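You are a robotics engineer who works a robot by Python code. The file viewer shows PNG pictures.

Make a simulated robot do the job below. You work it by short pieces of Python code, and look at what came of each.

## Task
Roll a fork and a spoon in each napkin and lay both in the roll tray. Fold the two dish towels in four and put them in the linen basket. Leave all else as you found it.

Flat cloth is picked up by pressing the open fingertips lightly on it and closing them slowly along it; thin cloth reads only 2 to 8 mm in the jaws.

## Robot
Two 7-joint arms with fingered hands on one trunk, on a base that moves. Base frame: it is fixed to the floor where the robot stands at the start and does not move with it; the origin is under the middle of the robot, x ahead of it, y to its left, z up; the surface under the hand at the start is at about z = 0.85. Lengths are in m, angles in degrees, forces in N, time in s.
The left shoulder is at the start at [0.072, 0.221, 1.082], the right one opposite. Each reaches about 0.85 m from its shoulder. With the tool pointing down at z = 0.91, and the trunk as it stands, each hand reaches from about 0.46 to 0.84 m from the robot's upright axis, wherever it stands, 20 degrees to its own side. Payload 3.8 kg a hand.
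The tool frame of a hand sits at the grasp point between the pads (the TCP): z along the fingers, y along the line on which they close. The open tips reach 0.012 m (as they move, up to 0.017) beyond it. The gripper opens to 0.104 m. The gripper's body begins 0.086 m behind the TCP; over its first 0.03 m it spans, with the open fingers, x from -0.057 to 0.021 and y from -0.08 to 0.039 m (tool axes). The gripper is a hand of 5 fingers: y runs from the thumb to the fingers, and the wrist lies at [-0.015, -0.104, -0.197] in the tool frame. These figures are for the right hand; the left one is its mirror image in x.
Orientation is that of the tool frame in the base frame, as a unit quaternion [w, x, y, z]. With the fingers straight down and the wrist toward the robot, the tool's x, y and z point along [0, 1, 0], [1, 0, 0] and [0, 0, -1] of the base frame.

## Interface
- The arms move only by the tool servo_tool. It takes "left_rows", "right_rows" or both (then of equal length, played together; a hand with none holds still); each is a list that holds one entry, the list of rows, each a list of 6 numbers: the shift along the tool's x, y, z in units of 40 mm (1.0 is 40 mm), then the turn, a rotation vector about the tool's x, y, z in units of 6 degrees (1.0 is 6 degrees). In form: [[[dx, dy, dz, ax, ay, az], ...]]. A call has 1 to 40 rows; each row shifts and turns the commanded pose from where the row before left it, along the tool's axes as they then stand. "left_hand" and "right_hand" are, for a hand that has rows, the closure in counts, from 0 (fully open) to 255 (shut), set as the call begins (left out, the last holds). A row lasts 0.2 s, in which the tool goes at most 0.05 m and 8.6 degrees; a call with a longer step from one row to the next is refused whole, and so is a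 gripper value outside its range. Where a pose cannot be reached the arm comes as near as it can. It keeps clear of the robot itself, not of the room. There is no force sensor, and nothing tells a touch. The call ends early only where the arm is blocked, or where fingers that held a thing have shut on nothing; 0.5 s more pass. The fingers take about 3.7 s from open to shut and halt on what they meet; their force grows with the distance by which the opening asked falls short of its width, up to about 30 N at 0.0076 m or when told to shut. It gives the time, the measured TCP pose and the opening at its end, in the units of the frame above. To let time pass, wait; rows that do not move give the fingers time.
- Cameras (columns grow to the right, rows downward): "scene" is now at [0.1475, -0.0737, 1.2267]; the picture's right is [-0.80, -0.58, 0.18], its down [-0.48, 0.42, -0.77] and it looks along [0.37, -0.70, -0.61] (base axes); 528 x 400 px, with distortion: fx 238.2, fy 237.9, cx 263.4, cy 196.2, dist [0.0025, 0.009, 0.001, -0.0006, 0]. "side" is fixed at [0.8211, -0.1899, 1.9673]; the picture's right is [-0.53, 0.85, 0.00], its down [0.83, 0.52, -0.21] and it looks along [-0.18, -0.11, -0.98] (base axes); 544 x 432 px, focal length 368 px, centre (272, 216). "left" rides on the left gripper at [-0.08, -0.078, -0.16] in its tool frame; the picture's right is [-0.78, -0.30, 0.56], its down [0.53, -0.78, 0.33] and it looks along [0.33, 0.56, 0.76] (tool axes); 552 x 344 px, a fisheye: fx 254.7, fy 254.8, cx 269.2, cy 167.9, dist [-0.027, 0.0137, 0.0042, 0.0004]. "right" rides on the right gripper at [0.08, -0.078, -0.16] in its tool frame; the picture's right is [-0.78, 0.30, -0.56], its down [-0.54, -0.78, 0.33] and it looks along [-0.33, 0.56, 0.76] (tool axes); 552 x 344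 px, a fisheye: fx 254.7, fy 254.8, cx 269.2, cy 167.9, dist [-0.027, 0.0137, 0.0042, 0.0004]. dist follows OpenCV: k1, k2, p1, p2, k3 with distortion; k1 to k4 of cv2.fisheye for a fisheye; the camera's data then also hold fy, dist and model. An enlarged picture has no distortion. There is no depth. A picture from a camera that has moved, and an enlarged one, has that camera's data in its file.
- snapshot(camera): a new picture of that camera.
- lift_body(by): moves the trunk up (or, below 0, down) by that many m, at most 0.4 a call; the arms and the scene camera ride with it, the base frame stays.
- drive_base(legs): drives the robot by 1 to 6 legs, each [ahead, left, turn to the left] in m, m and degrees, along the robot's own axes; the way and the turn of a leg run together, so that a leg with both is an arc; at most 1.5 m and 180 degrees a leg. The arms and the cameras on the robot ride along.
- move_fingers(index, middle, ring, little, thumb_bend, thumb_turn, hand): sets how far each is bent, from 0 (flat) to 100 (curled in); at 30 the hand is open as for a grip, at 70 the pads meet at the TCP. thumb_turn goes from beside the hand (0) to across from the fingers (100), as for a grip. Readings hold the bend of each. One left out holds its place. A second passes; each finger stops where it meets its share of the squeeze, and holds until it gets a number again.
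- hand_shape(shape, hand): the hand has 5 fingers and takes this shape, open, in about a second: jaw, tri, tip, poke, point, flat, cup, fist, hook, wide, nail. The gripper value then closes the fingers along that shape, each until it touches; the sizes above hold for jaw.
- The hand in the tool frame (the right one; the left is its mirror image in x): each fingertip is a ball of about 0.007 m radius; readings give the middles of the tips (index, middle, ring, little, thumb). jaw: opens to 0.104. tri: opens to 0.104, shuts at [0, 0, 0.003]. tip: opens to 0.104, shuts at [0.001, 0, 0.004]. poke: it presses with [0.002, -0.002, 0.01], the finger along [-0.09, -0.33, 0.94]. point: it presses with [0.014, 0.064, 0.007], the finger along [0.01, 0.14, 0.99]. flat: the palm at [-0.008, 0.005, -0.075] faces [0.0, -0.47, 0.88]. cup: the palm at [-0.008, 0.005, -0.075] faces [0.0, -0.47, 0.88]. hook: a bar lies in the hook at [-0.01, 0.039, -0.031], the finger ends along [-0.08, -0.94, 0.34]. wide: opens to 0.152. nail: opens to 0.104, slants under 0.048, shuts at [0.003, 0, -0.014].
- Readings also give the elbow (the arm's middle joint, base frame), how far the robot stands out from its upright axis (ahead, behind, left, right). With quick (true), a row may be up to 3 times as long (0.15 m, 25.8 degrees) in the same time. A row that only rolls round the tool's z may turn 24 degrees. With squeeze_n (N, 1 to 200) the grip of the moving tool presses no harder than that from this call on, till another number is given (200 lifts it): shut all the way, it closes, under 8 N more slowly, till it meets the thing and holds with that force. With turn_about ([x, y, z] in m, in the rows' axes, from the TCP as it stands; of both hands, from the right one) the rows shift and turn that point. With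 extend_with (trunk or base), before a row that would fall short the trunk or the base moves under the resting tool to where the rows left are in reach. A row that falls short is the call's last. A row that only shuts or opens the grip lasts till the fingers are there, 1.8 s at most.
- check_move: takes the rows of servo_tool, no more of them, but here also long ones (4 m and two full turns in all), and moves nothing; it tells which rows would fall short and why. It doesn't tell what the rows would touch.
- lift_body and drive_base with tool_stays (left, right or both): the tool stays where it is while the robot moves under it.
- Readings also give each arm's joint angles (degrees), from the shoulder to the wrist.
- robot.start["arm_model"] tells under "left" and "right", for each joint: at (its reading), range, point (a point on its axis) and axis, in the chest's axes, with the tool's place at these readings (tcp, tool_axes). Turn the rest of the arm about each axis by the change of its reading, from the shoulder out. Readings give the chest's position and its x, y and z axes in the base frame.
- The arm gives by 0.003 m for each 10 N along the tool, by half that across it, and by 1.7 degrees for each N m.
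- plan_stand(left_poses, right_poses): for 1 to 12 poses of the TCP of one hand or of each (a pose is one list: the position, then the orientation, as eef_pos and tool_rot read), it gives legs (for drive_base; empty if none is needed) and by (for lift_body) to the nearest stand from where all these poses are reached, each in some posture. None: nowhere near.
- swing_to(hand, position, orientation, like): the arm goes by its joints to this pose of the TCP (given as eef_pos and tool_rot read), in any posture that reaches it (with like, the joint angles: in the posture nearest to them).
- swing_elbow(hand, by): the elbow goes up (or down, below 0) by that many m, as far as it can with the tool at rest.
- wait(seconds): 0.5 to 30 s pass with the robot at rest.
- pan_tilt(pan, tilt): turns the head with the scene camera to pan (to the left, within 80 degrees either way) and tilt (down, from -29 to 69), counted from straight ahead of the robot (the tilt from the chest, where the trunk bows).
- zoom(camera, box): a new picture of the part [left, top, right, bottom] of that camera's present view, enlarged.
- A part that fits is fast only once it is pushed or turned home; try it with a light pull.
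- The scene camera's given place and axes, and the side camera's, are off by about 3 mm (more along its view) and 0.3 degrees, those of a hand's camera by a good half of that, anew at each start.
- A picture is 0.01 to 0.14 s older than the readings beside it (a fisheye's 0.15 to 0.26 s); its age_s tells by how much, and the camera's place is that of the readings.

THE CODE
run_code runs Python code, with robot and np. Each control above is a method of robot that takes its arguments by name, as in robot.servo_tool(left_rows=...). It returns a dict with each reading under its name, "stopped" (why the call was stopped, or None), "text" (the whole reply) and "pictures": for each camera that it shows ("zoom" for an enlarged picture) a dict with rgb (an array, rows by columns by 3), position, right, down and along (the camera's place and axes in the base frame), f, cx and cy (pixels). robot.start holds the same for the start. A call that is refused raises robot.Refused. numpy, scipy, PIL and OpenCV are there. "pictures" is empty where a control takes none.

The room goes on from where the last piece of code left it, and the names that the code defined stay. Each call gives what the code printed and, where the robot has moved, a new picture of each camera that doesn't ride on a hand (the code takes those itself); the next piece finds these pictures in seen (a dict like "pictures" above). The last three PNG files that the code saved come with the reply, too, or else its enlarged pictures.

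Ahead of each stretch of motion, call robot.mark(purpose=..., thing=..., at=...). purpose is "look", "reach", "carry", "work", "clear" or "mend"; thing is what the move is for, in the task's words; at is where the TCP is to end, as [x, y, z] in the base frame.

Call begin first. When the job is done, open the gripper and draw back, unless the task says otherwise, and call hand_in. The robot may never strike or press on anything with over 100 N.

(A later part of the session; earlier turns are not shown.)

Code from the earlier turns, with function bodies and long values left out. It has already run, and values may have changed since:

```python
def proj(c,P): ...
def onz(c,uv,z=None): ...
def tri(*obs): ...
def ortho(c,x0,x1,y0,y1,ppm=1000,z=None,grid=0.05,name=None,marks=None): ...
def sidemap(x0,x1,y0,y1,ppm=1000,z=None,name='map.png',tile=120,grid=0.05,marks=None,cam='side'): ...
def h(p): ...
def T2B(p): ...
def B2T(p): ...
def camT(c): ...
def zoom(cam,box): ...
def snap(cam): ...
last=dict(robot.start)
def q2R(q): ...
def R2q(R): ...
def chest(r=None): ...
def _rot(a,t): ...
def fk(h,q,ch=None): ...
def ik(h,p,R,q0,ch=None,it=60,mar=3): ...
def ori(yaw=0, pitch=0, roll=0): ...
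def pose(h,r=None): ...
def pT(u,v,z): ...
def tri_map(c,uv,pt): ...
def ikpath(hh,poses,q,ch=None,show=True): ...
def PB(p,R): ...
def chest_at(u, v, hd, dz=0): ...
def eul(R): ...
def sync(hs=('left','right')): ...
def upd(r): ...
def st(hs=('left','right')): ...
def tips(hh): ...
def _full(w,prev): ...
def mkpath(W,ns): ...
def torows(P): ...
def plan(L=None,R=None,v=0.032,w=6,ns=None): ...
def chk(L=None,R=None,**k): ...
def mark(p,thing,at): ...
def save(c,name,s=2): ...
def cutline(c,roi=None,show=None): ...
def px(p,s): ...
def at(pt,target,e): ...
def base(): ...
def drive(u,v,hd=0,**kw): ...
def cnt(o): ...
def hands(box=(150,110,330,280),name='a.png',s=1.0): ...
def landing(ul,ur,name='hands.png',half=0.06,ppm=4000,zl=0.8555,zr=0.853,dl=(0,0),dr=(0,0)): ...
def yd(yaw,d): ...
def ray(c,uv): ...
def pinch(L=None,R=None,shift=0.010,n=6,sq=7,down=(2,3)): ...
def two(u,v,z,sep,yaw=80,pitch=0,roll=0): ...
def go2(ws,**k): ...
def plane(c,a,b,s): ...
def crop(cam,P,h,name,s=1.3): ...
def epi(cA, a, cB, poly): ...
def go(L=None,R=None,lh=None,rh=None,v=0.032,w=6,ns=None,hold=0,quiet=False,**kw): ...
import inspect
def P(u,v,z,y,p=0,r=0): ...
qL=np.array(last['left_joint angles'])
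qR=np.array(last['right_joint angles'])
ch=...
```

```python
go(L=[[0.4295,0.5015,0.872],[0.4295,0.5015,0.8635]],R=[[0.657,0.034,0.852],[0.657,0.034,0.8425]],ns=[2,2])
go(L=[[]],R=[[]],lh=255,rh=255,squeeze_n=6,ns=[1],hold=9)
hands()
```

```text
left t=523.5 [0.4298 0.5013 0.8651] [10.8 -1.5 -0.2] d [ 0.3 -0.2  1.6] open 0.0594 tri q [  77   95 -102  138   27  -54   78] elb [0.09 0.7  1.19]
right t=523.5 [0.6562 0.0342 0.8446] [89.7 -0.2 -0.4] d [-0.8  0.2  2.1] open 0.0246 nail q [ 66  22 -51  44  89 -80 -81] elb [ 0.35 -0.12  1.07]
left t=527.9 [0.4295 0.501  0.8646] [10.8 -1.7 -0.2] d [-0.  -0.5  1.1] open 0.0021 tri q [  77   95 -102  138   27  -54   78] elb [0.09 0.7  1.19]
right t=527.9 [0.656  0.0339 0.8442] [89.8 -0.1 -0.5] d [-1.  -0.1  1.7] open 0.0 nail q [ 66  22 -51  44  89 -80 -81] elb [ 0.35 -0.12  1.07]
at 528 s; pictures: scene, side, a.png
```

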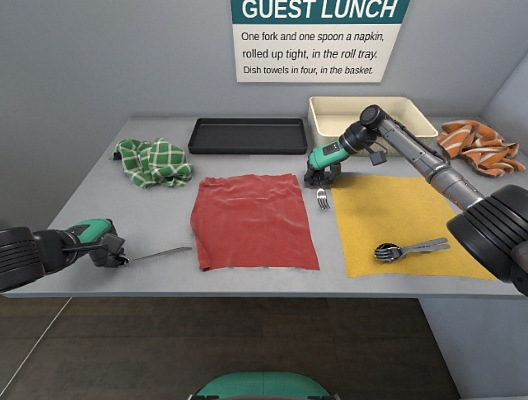

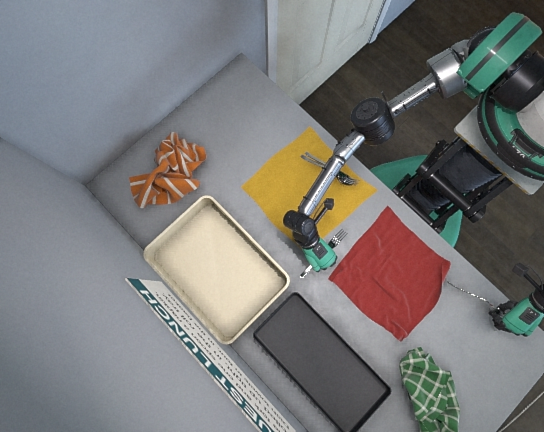

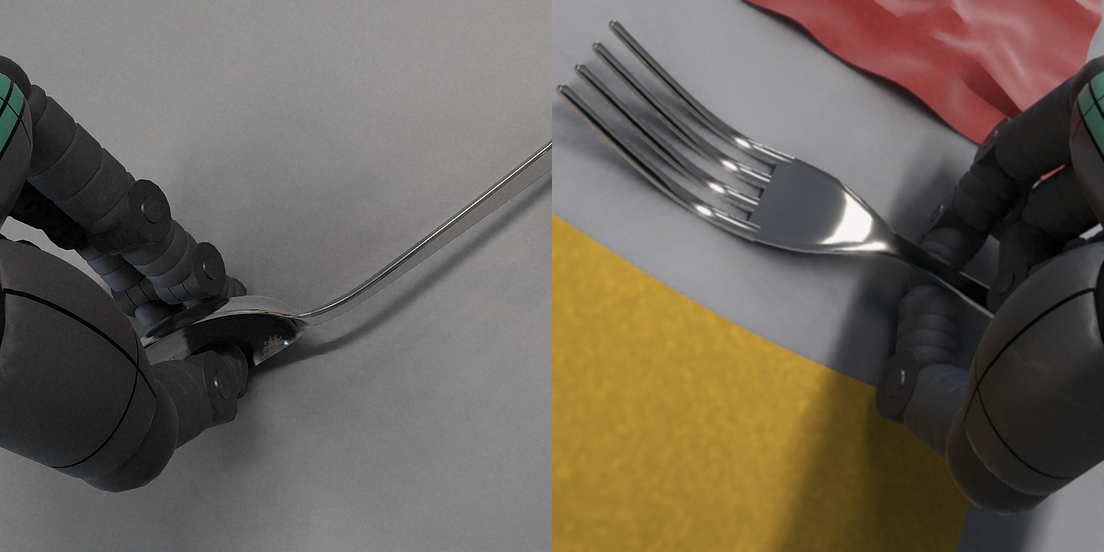

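```python
cr=zoom('right',(150,110,330,280))
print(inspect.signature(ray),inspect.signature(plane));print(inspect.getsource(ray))
def onv(c,uv,v0):
    o=c['position'];d=ray(c,uv)
    d=np.array(d[-1] if isinstance(d,tuple) else d).ravel()
    return o+d*(v0-o[1])/d[1]
for q in [(33,55),(216,195),(258,207),(338,245),(368,265),(398,285),(435,308)]:
    print(q,onv(cr,q,0.0335).round(4))
print(tips('right').round(4))
c=zoom('right',(240,160,320,235));save(c,'a.png',1.5)
c=zoom('scene',(295,150,355,215));save(c,'b.png',1.5)
```

```text
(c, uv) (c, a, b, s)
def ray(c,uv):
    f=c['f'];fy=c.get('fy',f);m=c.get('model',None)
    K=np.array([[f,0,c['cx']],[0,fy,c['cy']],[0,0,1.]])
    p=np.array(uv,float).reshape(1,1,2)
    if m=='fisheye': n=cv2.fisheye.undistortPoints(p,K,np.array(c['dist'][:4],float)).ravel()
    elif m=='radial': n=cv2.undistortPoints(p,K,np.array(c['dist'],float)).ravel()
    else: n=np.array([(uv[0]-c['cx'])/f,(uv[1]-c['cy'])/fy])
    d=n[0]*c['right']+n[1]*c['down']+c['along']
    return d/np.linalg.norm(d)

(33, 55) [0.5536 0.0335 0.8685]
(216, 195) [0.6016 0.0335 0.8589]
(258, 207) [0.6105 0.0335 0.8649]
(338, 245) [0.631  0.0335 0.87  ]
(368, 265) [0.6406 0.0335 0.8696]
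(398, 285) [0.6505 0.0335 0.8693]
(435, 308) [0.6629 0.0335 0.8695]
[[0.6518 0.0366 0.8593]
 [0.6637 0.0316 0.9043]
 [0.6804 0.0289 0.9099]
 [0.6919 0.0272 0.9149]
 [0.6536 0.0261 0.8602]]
at 528 s; pictures: a.png, b.png
```

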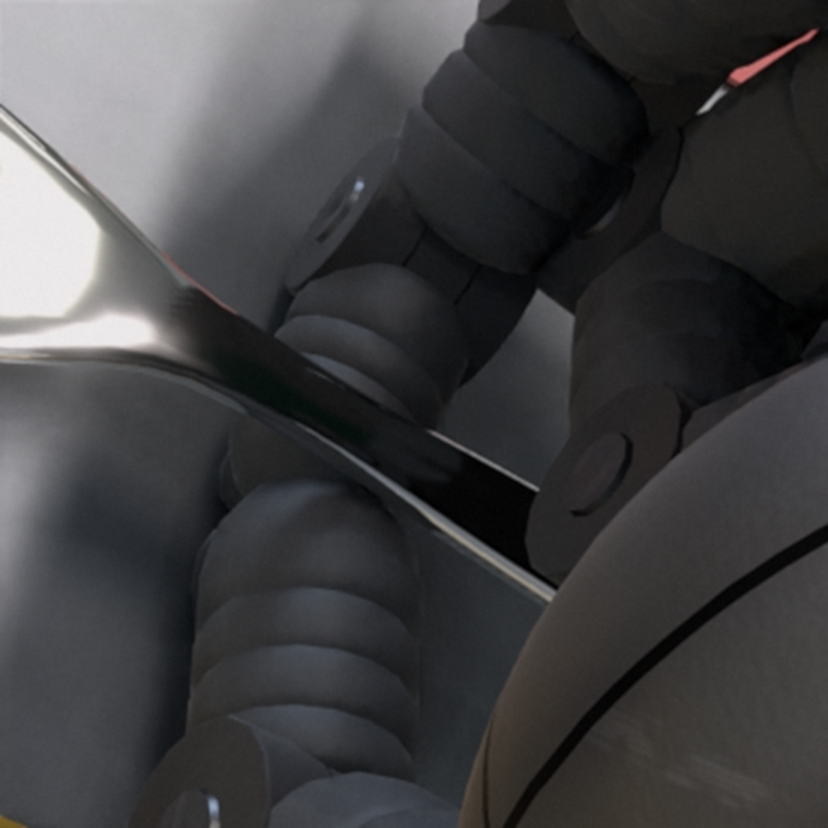

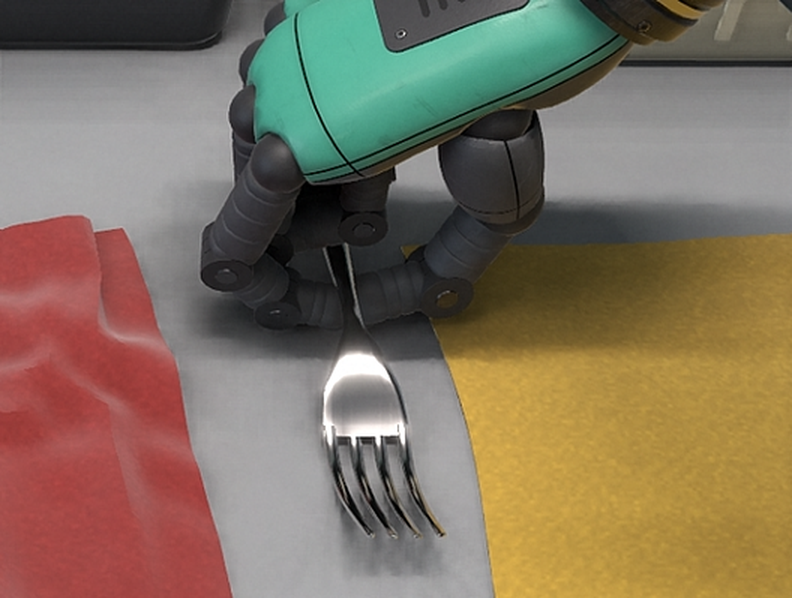

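```python
mark('mend','fork for the red napkin',[0.66,0.036,0.8515])
go(R=[[0.657,0.034,0.8435],[0.660,0.0358,0.8515]],rh=cnt(0.018),ns=[3,2],hold=1)
go(R=[[]],rh=255,squeeze_n=6,ns=[1])
print(tips('right').round(4))
c=zoom('scene',(295,150,355,215));save(c,'b.png',1.2)
c=zoom('right',(240,160,320,235));save(c,'a.png',1.2)
```

```text
right t=530.3 [0.659  0.0355 0.8521] [89.8 -0.  -0.3] d [-1.  -0.3  0.6] open 0.0183 nail q [ 67  21 -50  43  88 -80 -80] elb [ 0.35 -0.12  1.08]
right t=532.5 [0.6598 0.0362 0.8519] [89.7 -0.  -0.3] d [-0.2  0.4  0.4] open 0.0021 nail q [ 68  21 -51  42  88 -80 -81] elb [ 0.35 -0.12  1.08]
[[0.6553 0.0418 0.8645]
 [0.6684 0.0324 0.9081]
 [0.6834 0.0301 0.9151]
 [0.6953 0.0293 0.9208]
 [0.6568 0.0248 0.8666]]
at 533 s; pictures: scene, side, b.png, a.png
```

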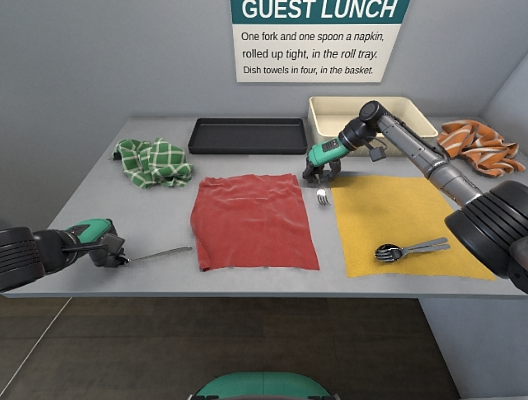

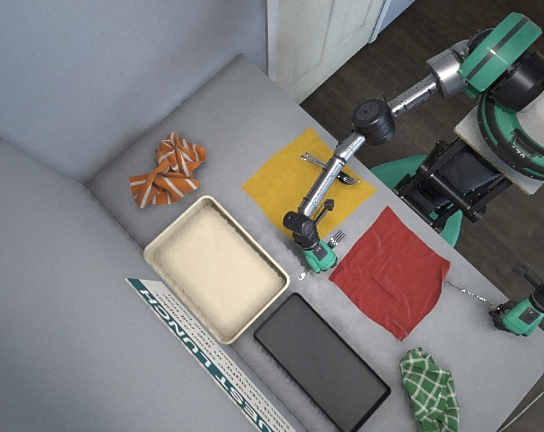

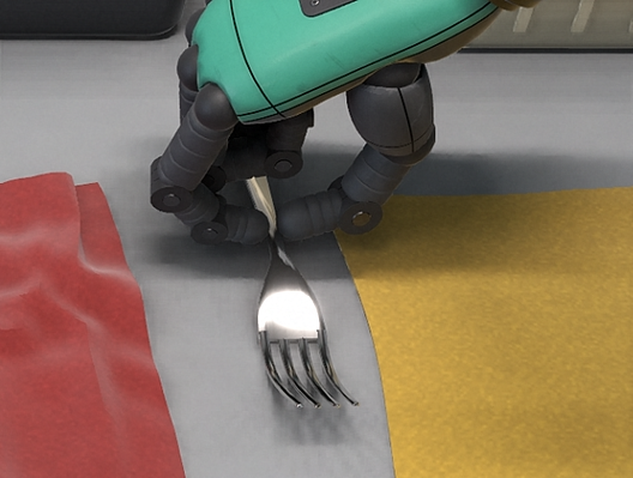

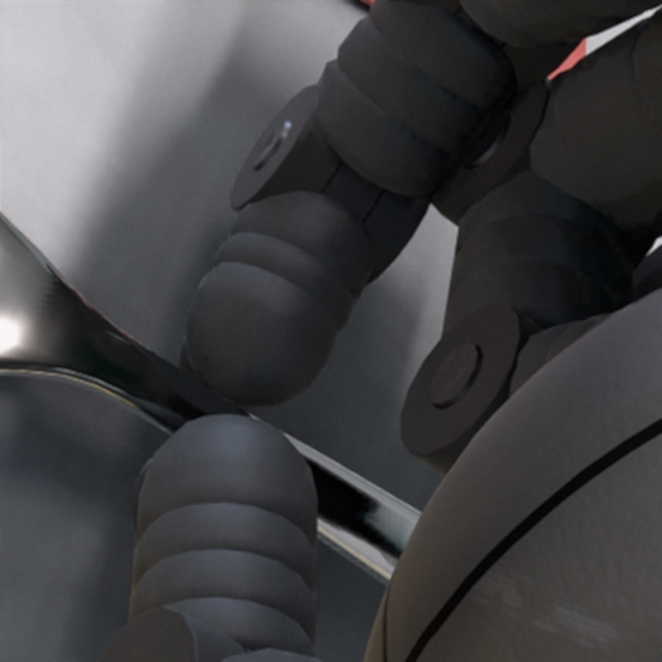

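```python
mark('carry','spoon and fork for the red napkin',[0.485,0.285,0.875])
go(L=[[0.4305,0.497,0.884],[0.436,0.48,0.905,10]],R=[[0.66,0.0358,0.871],[0.657,0.0358,0.89]],ns=[3,3])
c=zoom('scene',(60,130,380,300));save(c,'b.png',1.8)
hands()
```

```text
left t=534.1 [0.4373 0.4798 0.905 ] [10.1 -1.7 -0. ] d [ 1.3 -0.2  0. ] open 0.0034 tri q [ 80  94 -96 142  35 -60  75] elb [0.1  0.7  1.19]
right t=534.1 [0.6573 0.0361 0.8899] [89.8  0.1 -0.4] d [ 0.3  0.3 -0.1] open 0.0013 nail q [ 69  24 -52  49  91 -82 -75] elb [ 0.35 -0.14  1.09]
at 534 s; pictures: scene, side, b.png, a.png
```

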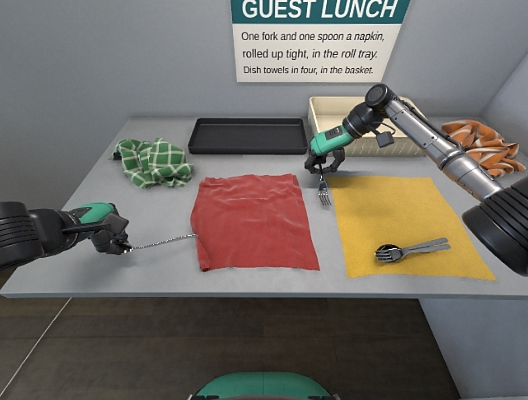

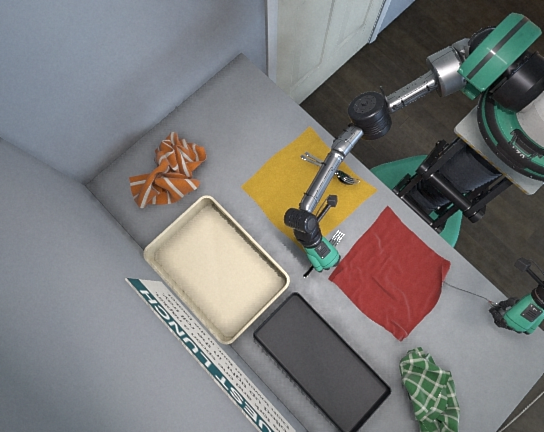

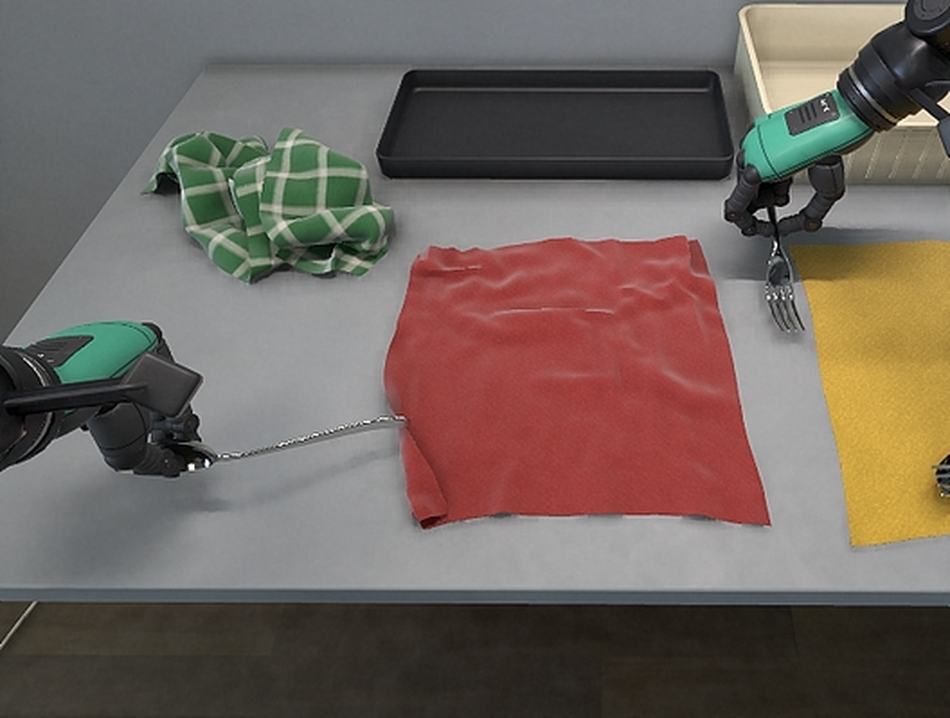

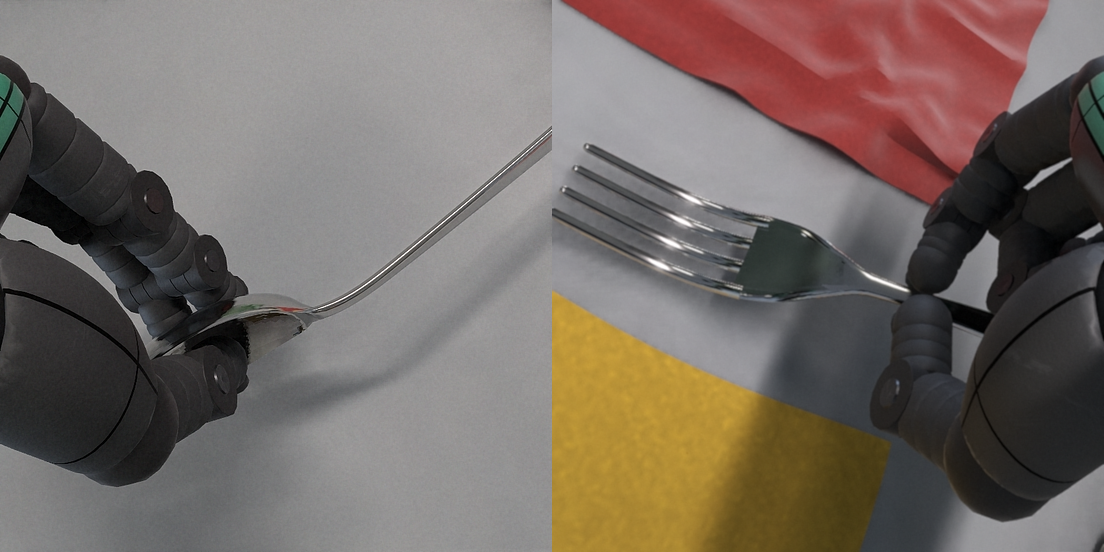

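```python
cA=zoom('side',(285,220,365,290));save(cA,'a.png',1.3)
cB=zoom('scene',(285,150,365,220));save(cB,'b.png',1.3)
cC=zoom('side',(435,265,525,335));save(cC,'c.png',1.3)
cD=zoom('scene',(90,205,210,275))
print(cA['rgb'].shape,cB['rgb'].shape,cC['rgb'].shape)
```

```text
(432, 544, 3) (399, 528, 3) (432, 544, 3)
at 534 s; pictures: a.png, b.png, c.png
```

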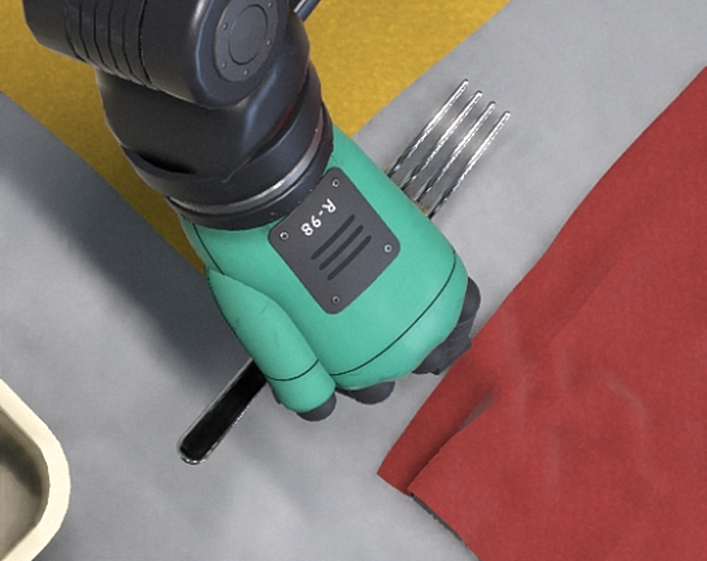

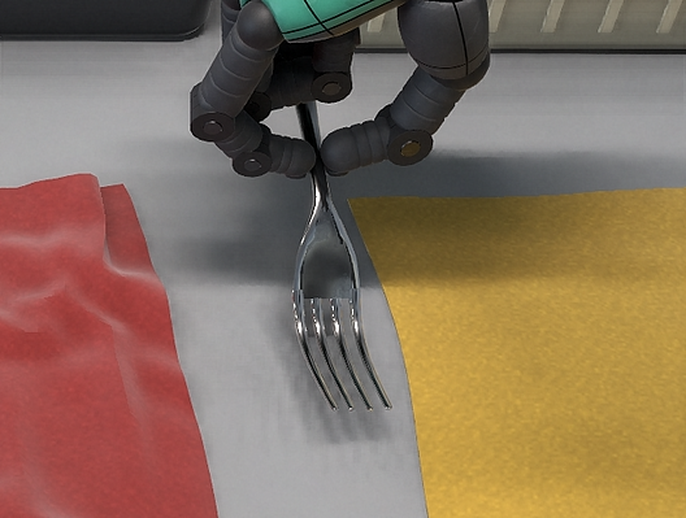

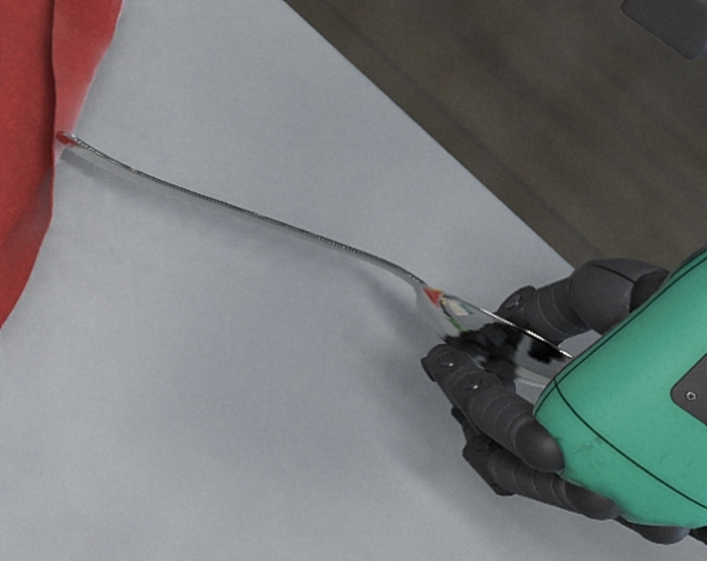

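```python
print(tri((cA,px((487,96),1.3)),(cB,px((361,408),1.3))))
print('tine base',onv(cB,px((328,298),1.3),0.026))
print('handle end',onv(cA,px((188,458),1.3),0.033), onz(cA,px((188,458),1.3),0.92))
save(cD,'a.png',1.3)
print(onz(cC,px((62,135),1.3),0.89),onz(cC,px((420,285),1.3),0.90),onz(cC,px((572,356),1.3),0.90))
```

```text
(array([0.56464545, 0.02262766, 0.8716369 ]), array([0.0015, 0.0015]))
tine base [0.61816424 0.026      0.87003513]
handle end [0.75315172 0.033      1.00908789] [0.74482101 0.03555136 0.92      ]
[0.46522867 0.3245921  0.89      ] [0.41750852 0.44615811 0.9       ] [0.39810334 0.49982099 0.9       ]
at 534 s; pictures: a.png
```

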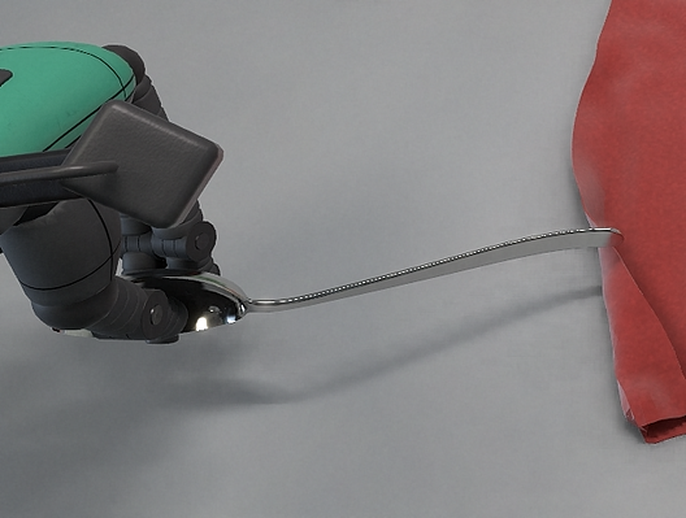

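```python
print(tri((cC,px((60,135),1.3)),(cD,px((622,237),1.3))))
print(tri((cC,px((420,285),1.3)),(cD,px((248,306),1.3))))
```

```text
(array([0.46445062, 0.32472011, 0.88610411]), array([0.0005, 0.0005]))
(array([0.42150211, 0.4413669 , 0.90918289]), array([0.0009, 0.0009]))
at 534 s; pictures: none, as the robot has not moved
```

```python
mark('carry','spoon for the red napkin',[0.48,0.281,0.872])
go(L=[[0.452,0.42,0.916,5,0,-1],[0.476,0.31,0.905,-3,3,-3],[0.48,0.281,0.872,-3.5,5,-3]],
   R=[[0.65,0.033,0.91,82],[0.60,0.025,0.925,50],[0.57,0.02,0.925,28]],ns=[3,5,4])
mark('clear','spoon for the red napkin',[0.48,0.281,0.90])
go(L=[[0.48,0.281,0.873],[0.48,0.281,0.877],[0.478,0.285,0.90]],lh=cnt(0.05),ns=[4,3,3])
c=zoom('scene',(170,150,380,290));save(c,'b.png',1.8)
```

```text
left t=536.9 [0.4805 0.2801 0.871 ] [-3.4  4.8 -3. ] d [ 0.5 -0.9 -1. ] open 0.0032 tri q [ 81  52 -97 126  40 -70  82] elb [0.29 0.62 1.14]
right t=536.9 [0.5702 0.0204 0.9246] [28.2 -0.3 -0. ] d [ 0.2  0.4 -0.4] open 0.0013 nail q [ 51  54 -50 112  56 -65  20] elb [ 0.24 -0.26  1.08]
left t=540.6 [0.4782 0.2846 0.8993] [-3.4  5.3 -3.1] d [ 0.2 -0.4 -0.7] open 0.0504 tri q [ 85  53 -96 128  45 -72  80] elb [0.29 0.62 1.15]
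at 541 s; pictures: scene, side, b.png
```

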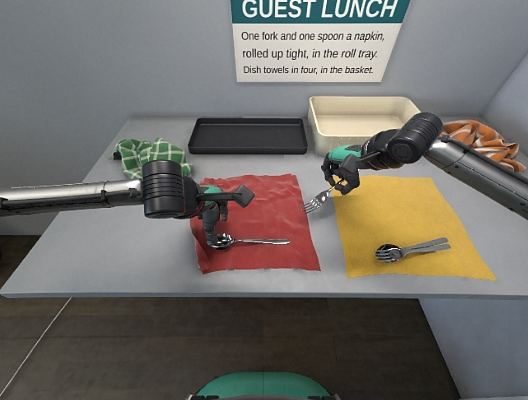

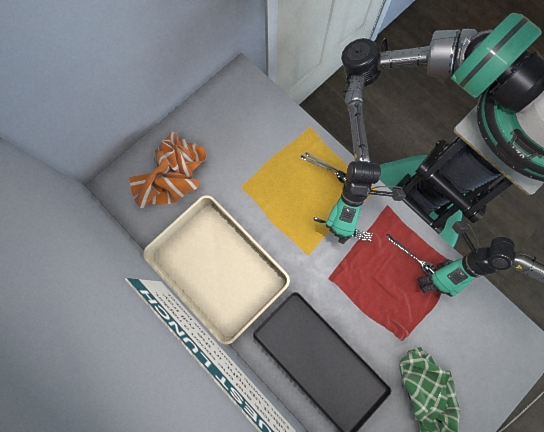

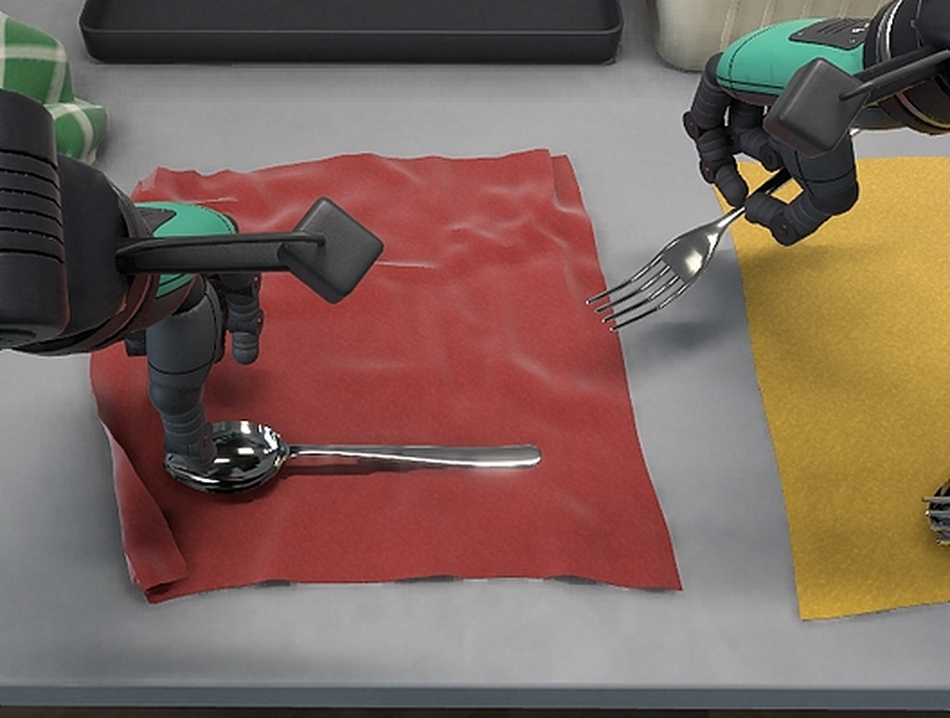

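```python
cB=c
for nm,q,z in [('tip',(164,466),0.868),('bowl',(226,457),0.868),('neck',(288,452),0.872),('end',(540,456),0.862)]: print(nm,onz(cB,px(q,1.8),z).round(4))
cA=zoom('side',(305,195,445,300));save(cA,'a.png',1.8)
```

```text
tip [0.4567 0.31   0.868 ]
bowl [0.4617 0.2805 0.868 ]
neck [0.4621 0.2498 0.872 ]
end [0.4661 0.1258 0.862 ]
at 541 s; pictures: a.png
```

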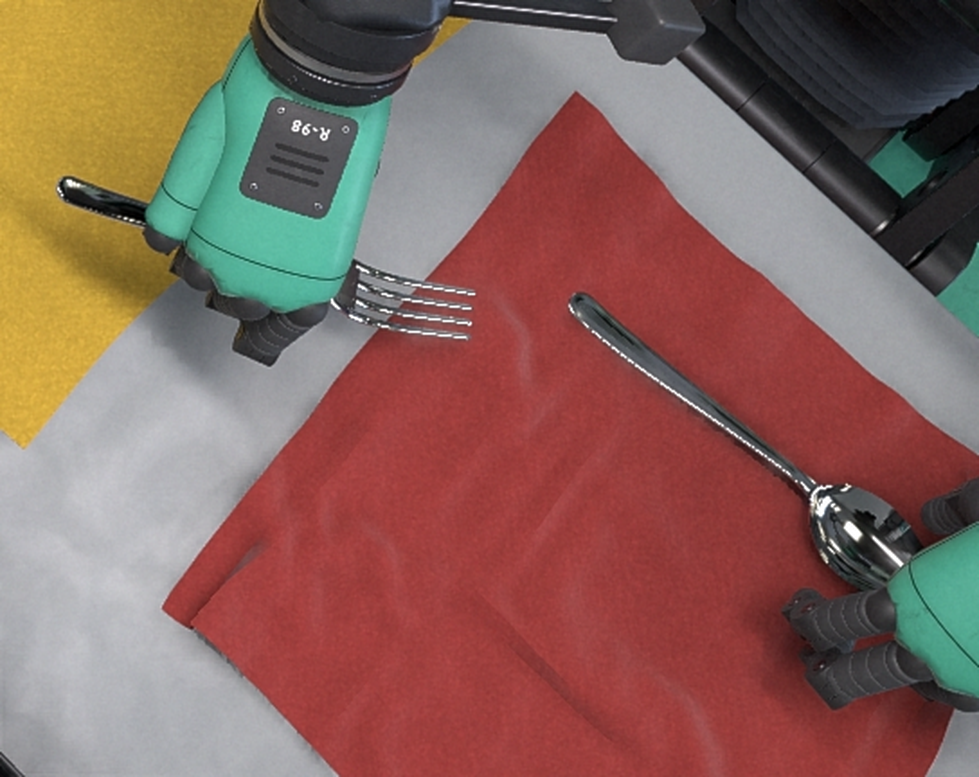

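```python
ft=tri((cA,px((471,315),1.8)),(cB,px((600,316),1.8)));print(ft)
se=tri((cA,px((574,298),1.8)),(cB,px((541,456),1.8)));print(se)
sn=tri((cA,px((813,491),1.8)),(cB,px((288,452),1.8)));print(sn)
fe=onz(cA,px((60,187),1.8),0.958);print(fe)
p,R_=pose('right');print(p,tips('right')[[0,4]].mean(0))
d=ft[0]-fe;print(np.degrees(np.arctan2(d[1],d[0])),np.linalg.norm(d))
```

```text
(array([0.519819  , 0.09431518, 0.90571478]), array([0.0011, 0.0011]))
(array([0.46785137, 0.12420249, 0.85891375]), array([0.0007, 0.0007]))
(array([0.46162491, 0.24894681, 0.87255474]), array([0.0007, 0.0007]))
[ 0.61478531 -0.06109483  0.958     ]
[0.57027022 0.0205175  0.9243    ] [0.56609972 0.0219482  0.93793176]
121.42782832681934 0.18948513019605745
at 541 s; pictures: none, as the robot has not moved
```

```python
mark('carry','fork for the red napkin',[0.4666,0.211,0.868])
go(L=[[0.465,0.36,0.915,-25,5,0],[0.44,0.45,0.915,-55,8,0],[]],R=[[0.55,0.07,0.93,18],[0.49,0.175,0.925,4],[0.4666,0.212,0.902,-0.3]],ns=[4,5,3])
cA=zoom('side',(370,210,480,300));save(cA,'a.png',1.5)
cB=zoom('scene',(185,195,325,290));save(cB,'b.png',1.8)
cr=zoom('right',(100,90,330,260));save(cr,'c.png',1.5)
```

```text
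left t=543.5 [0.4408 0.4493 0.9147] [-54.9   7.9  -0.2] d [ 0.8 -0.7 -0.3] open 0.0504 tri q [ 88  87 -94 124  93 -53 -21] elb [0.14 0.69 1.18]
right t=543.5 [0.4661 0.2127 0.9013] [-0.2 -0.3 -0.2] d [-0.5  0.7 -0.7] open 0.0011 nail q [  52   20  -70  118   16 -102   74] elb [ 0.31 -0.11  1.01]
at 543 s; pictures: scene, side, a.png, b.png, c.png
```

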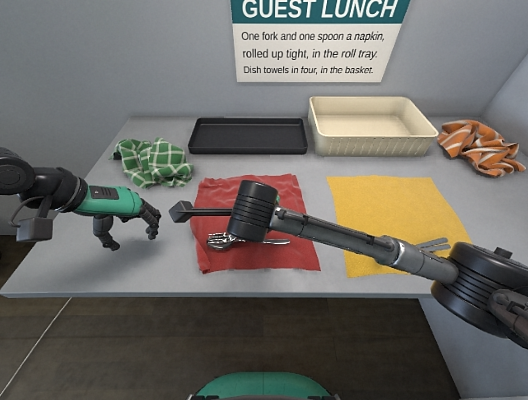

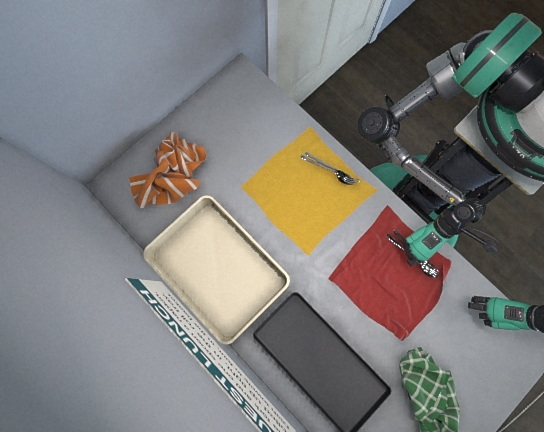

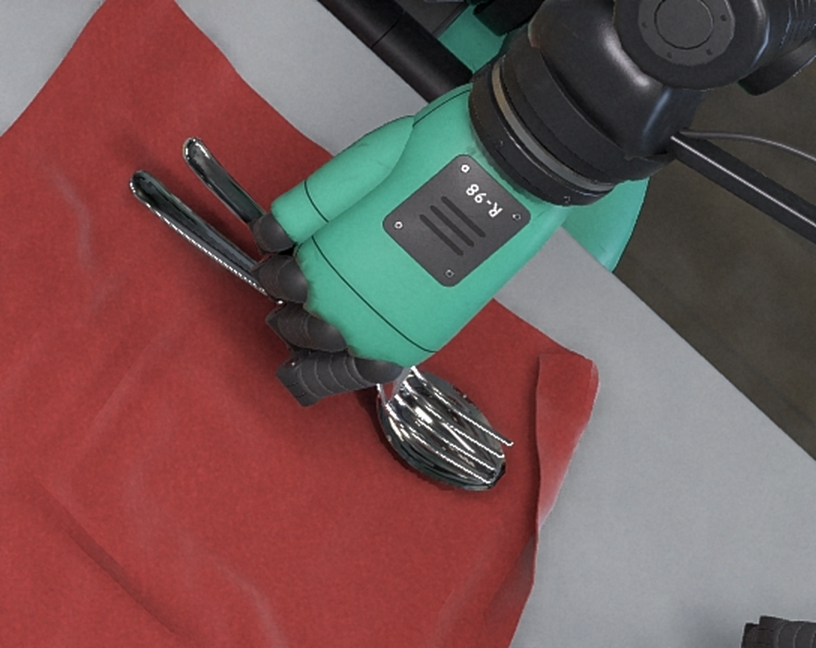

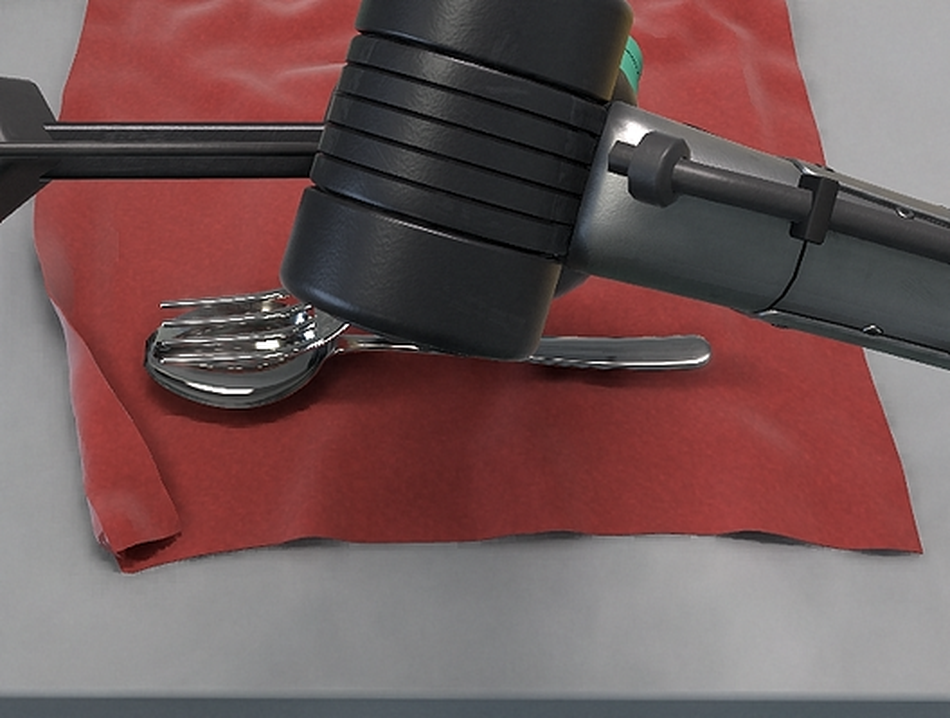

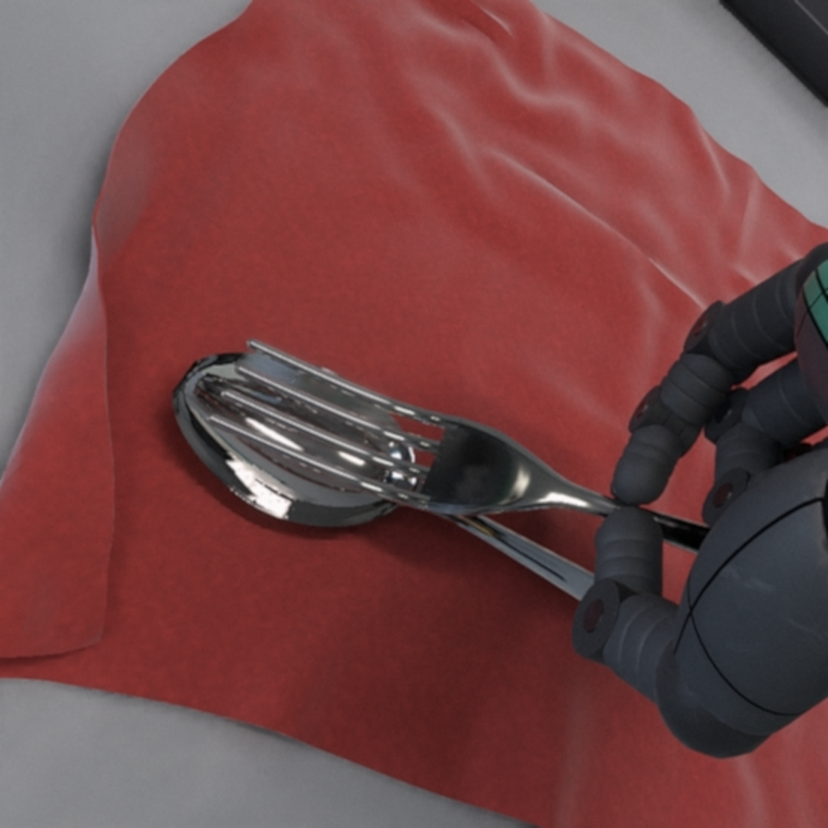

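```python
go(R=[[0.4662,0.210,0.885],[0.466,0.205,0.868]],ns=[3,4])
mark('clear','fork for the red napkin',[0.466,0.19,0.91])
go(R=[[0.466,0.205,0.868],[0.466,0.203,0.885],[0.462,0.17,0.915,15]],rh=cnt(0.028),ns=[4,3,3])
cB=zoom('scene',(185,195,325,290));save(cB,'b.png',1.8)
cr=zoom('right',(60,60,340,280));save(cr,'c.png',1.5)
```

```text
right t=545.1 [0.4659 0.2055 0.8671] [-0.2 -0.3 -0.2] d [-0.1  0.5 -0.9] open 0.0011 nail q [ 49  23 -72 117  13 -98  75] elb [ 0.29 -0.12  1.  ]
right t=548.6 [0.4617 0.1706 0.915 ] [15.  -0.1 -0.2] d [-0.3  0.6  0. ] open 0.0279 nail q [ 52  34 -66 128  26 -91  60] elb [ 0.29 -0.18  1.03]
at 549 s; pictures: scene, side, b.png, c.png
```

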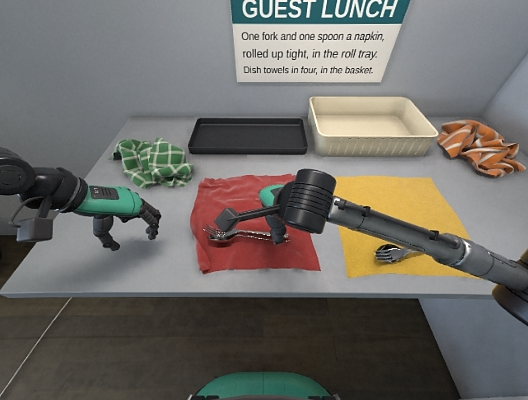

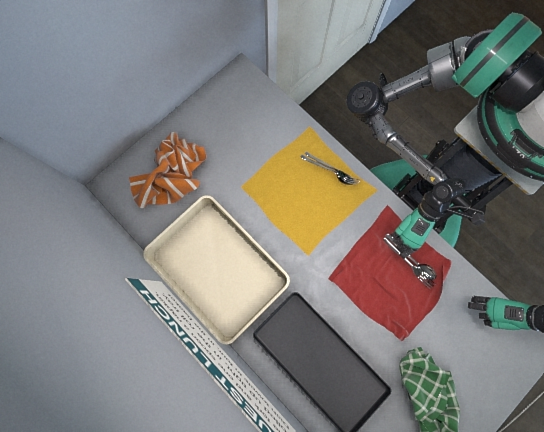

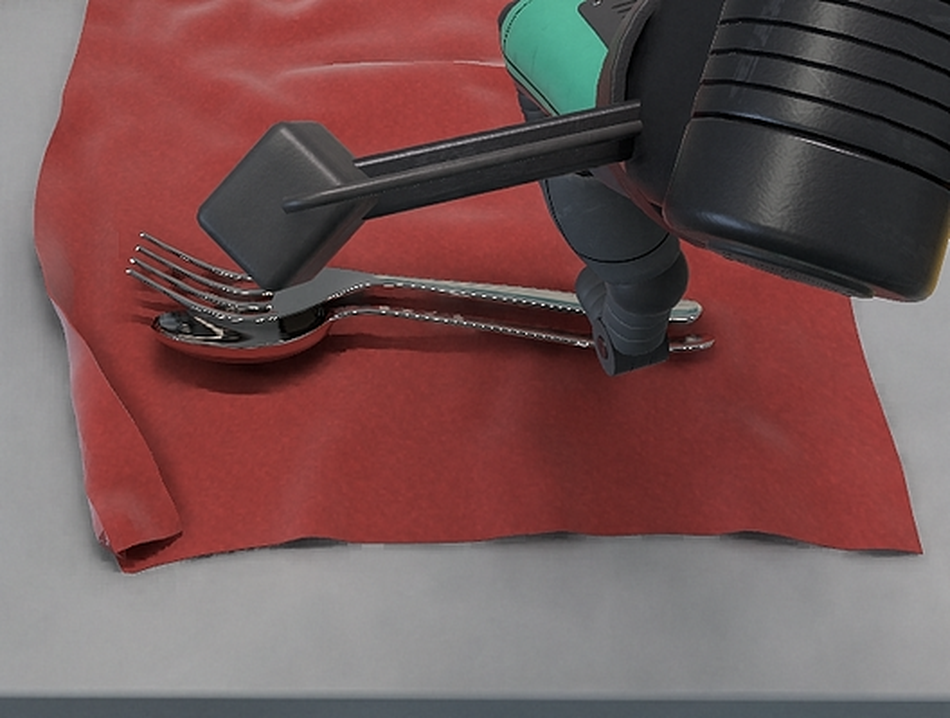

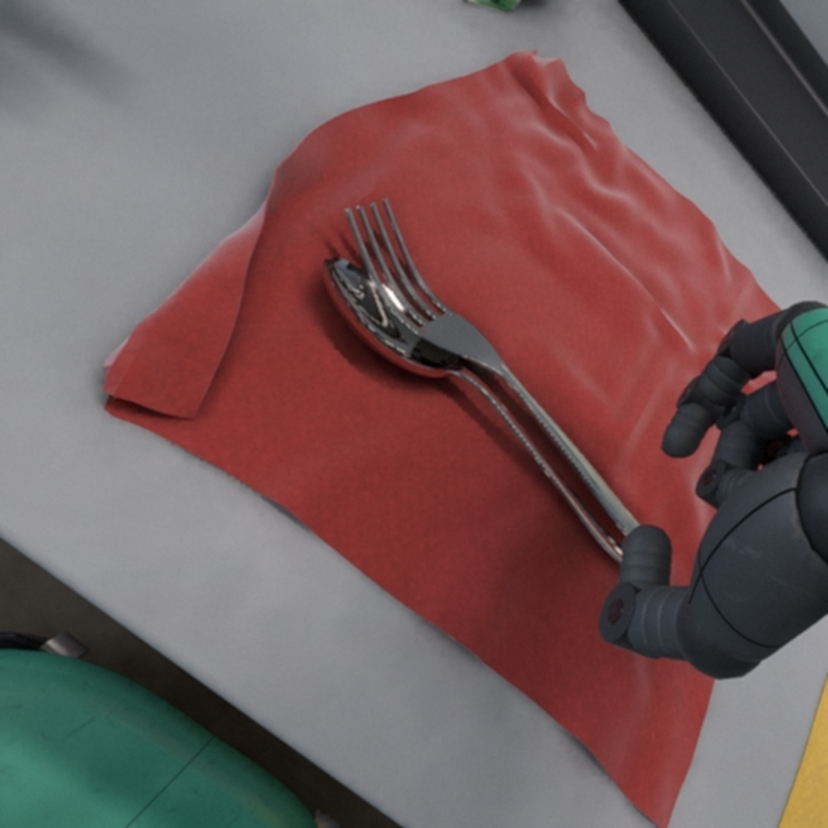

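```python
sidemap(0.36,0.54,0.03,0.40,2600,0.860,'m.png',tile=70,grid=0.02)
ch=chest_at(*base());qL=np.array(last['left_joint angles']);qR=np.array(last['right_joint angles'])
ikpath('left',[P(0.40,0.33,0.88,-65),P(0.3976,0.33,0.865,-65),P(0.387,0.353,0.865,-65),P(0.44,0.35,0.91,-80,0,-10),P(0.50,0.35,0.87,-85,0,-25)],qL,ch)
print()
ikpath('right',[P(0.42,0.1,0.90,50),P(0.41,0.084,0.8625,85),P(0.45,0.09,0.90,85,0,10),P(0.50,0.09,0.866,85,0,25)],qR,ch);
```

```text
[0.4  0.33 0.88] err 0.0000 worst 0.0000 [ 82.  78. -99. 133.  78. -39. -11.] elbow [0.18 0.68 1.17]
[0.398 0.33  0.865] err 0.0000 worst 0.0000 [  80.   77. -100.  132.   76.  -37.  -10.] elbow [0.18 0.68 1.16]
[0.387 0.353 0.865] err 0.0001 worst 0.0001 [  80.   82. -101.  134.   80.  -37.  -17.] elbow [0.15 0.69 1.17]
[0.44 0.35 0.91] err 0.0000 worst 0.0000 [ 85.  69. -94. 113. 115. -56. -45.] elbow [0.22 0.67 1.17]
[0.5  0.35 0.87] err 0.0000 worst 0.0000 [ 81.  47. -93.  77. 129. -74. -58.] elbow [0.3  0.6  1.14]

[0.42 0.1  0.9 ] err 0.0000 worst 0.0000 [ 49.  62. -62. 135.  53. -59.  20.] elbow [ 0.21 -0.28  1.09]
[0.41  0.084 0.862] err 0.0000 worst 0.0000 [ 51.  62. -66. 123.  85. -55. -35.] elbow [ 0.22 -0.28  1.09]
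[0.45 0.09 0.9 ] err 0.0000 worst 0.0000 [ 58.  53. -63. 109.  98. -68. -36.] elbow [ 0.26 -0.25  1.08]
[0.5   0.09  0.866] err 0.0000 worst 0.0000 [ 61.  37. -65.  78. 107. -80. -46.] elbow [ 0.31 -0.19  1.06]
at 549 s; pictures: m.png
```

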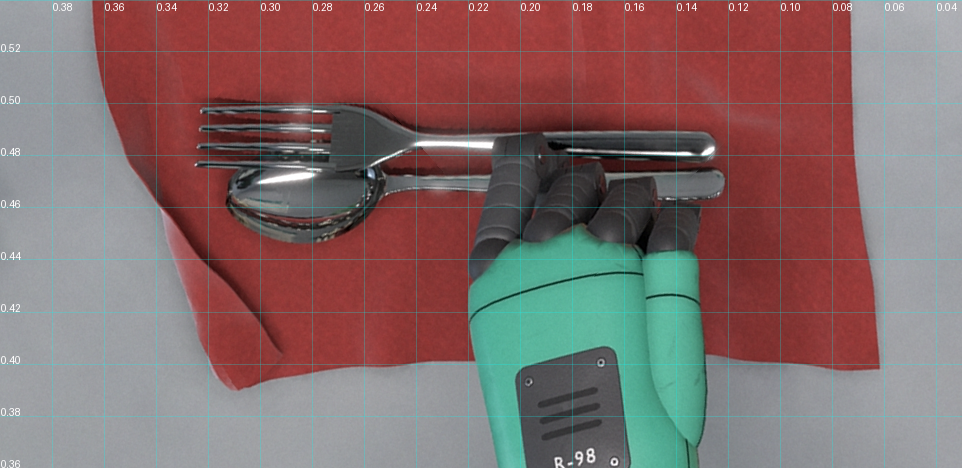

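```python
mark('reach','near corners of the red napkin',[0.41,0.0925,0.8625])
upd(robot.hand_shape(shape='tip',hand='right'));upd(robot.hand_shape(shape='tip',hand='left'))
go(L=[[0.415,0.39,0.905,-63,3],[0.395,0.330,0.885,-70,-0.5]],R=[[0.435,0.125,0.91,50,0],[0.41,0.0925,0.882,85,-1.5]],lh=cnt(0.046),rh=cnt(0.026),ns=[6,6],hold=2)
print(tips('left')[[0,1,4]].round(4),tips('right')[[0,1,4]].round(4))
landing(1,1,zl=0.861,zr=0.853)
```

```text
left t=553.4 [0.3958 0.3292 0.8843] [-70.1  -0.6  -0.1] d [ 0.8 -0.8 -0.7] open 0.046 tip q [  86   78 -102  133   86  -39  -20] elb [0.18 0.68 1.17]
right t=553.4 [0.4095 0.0932 0.8815] [85.2 -1.6 -0.3] d [-0.5  0.7 -0.5] open 0.0258 tip q [ 50  61 -62 124  86 -57 -33] elb [ 0.22 -0.28  1.09]
[[0.4059 0.3011 0.8804]
 [0.4037 0.3367 0.9311]
 [0.3853 0.3584 0.8808]] [[0.4118 0.1136 0.878 ]
 [0.4175 0.0873 0.9284]
 [0.408  0.072  0.8781]]
at 553 s; pictures: scene, side, hands.png
```

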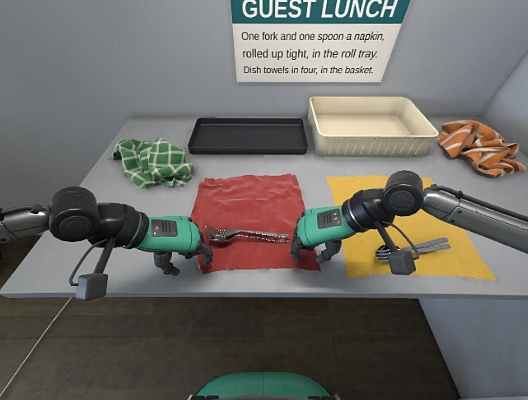

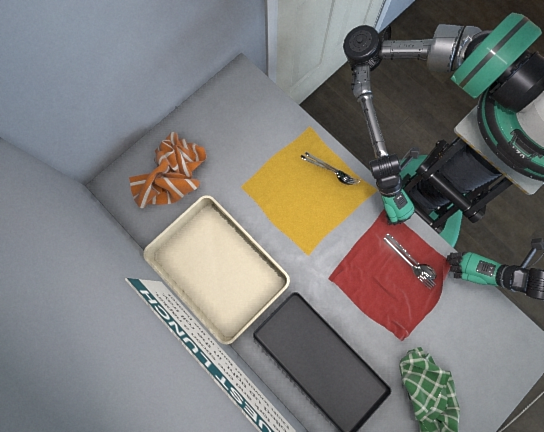

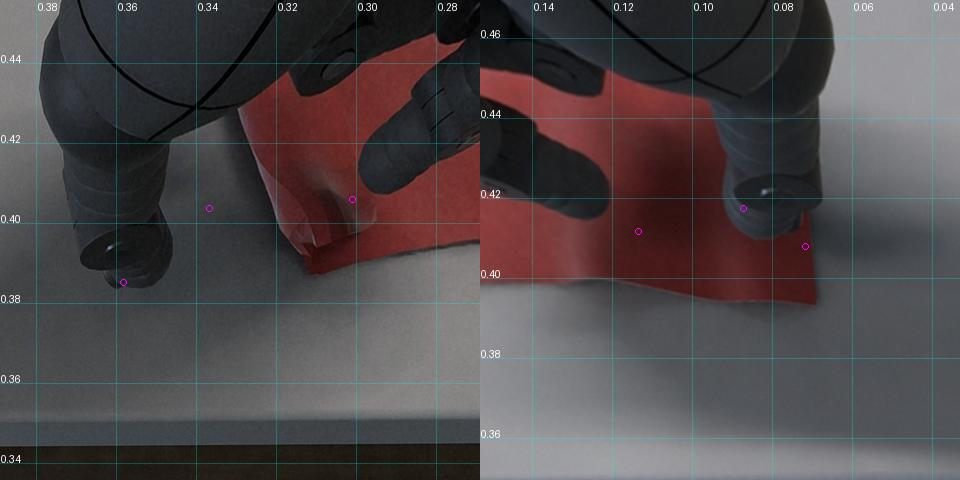

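```python
go(L=[[0.395,0.331,0.872],[0.395,0.331,0.865]],R=[[0.408,0.0945,0.87],[0.408,0.0945,0.8625]],ns=[2,3])
go(L=[[0.3865,0.354,0.8645],[]],R=[[0.4087,0.1025],[]],lh=255,rh=255,squeeze_n=7,ns=[10,3])
hands((190,130,330,260))
```

```text
left t=554.9 [0.3948 0.3302 0.8653] [-70.1  -0.6  -0.1] d [-0.2 -0.8  0.3] open 0.046 tip q [  83   77 -103  131   84  -37  -20] elb [0.18 0.68 1.17]
right t=554.9 [0.408  0.0947 0.8645] [85.1 -1.3 -0.4] d [-0.   0.2  2. ] open 0.0262 tip q [ 50  61 -65 123  84 -54 -34] elb [ 0.22 -0.28  1.08]
left t=558.0 [0.3866 0.3529 0.8655] [-70.1  -0.6  -0.1] d [ 0.1 -1.1  1. ] open 0.0 tip q [  83   82 -103  132   88  -37  -27] elb [0.16 0.69 1.17]
right t=558.0 [0.409  0.1028 0.8651] [85.1 -1.5 -0.5] d [0.3 0.3 2.6] open 0.0 tip q [ 50  60 -65 123  83 -55 -32] elb [ 0.22 -0.27  1.08]
at 558 s; pictures: scene, side, a.png
```

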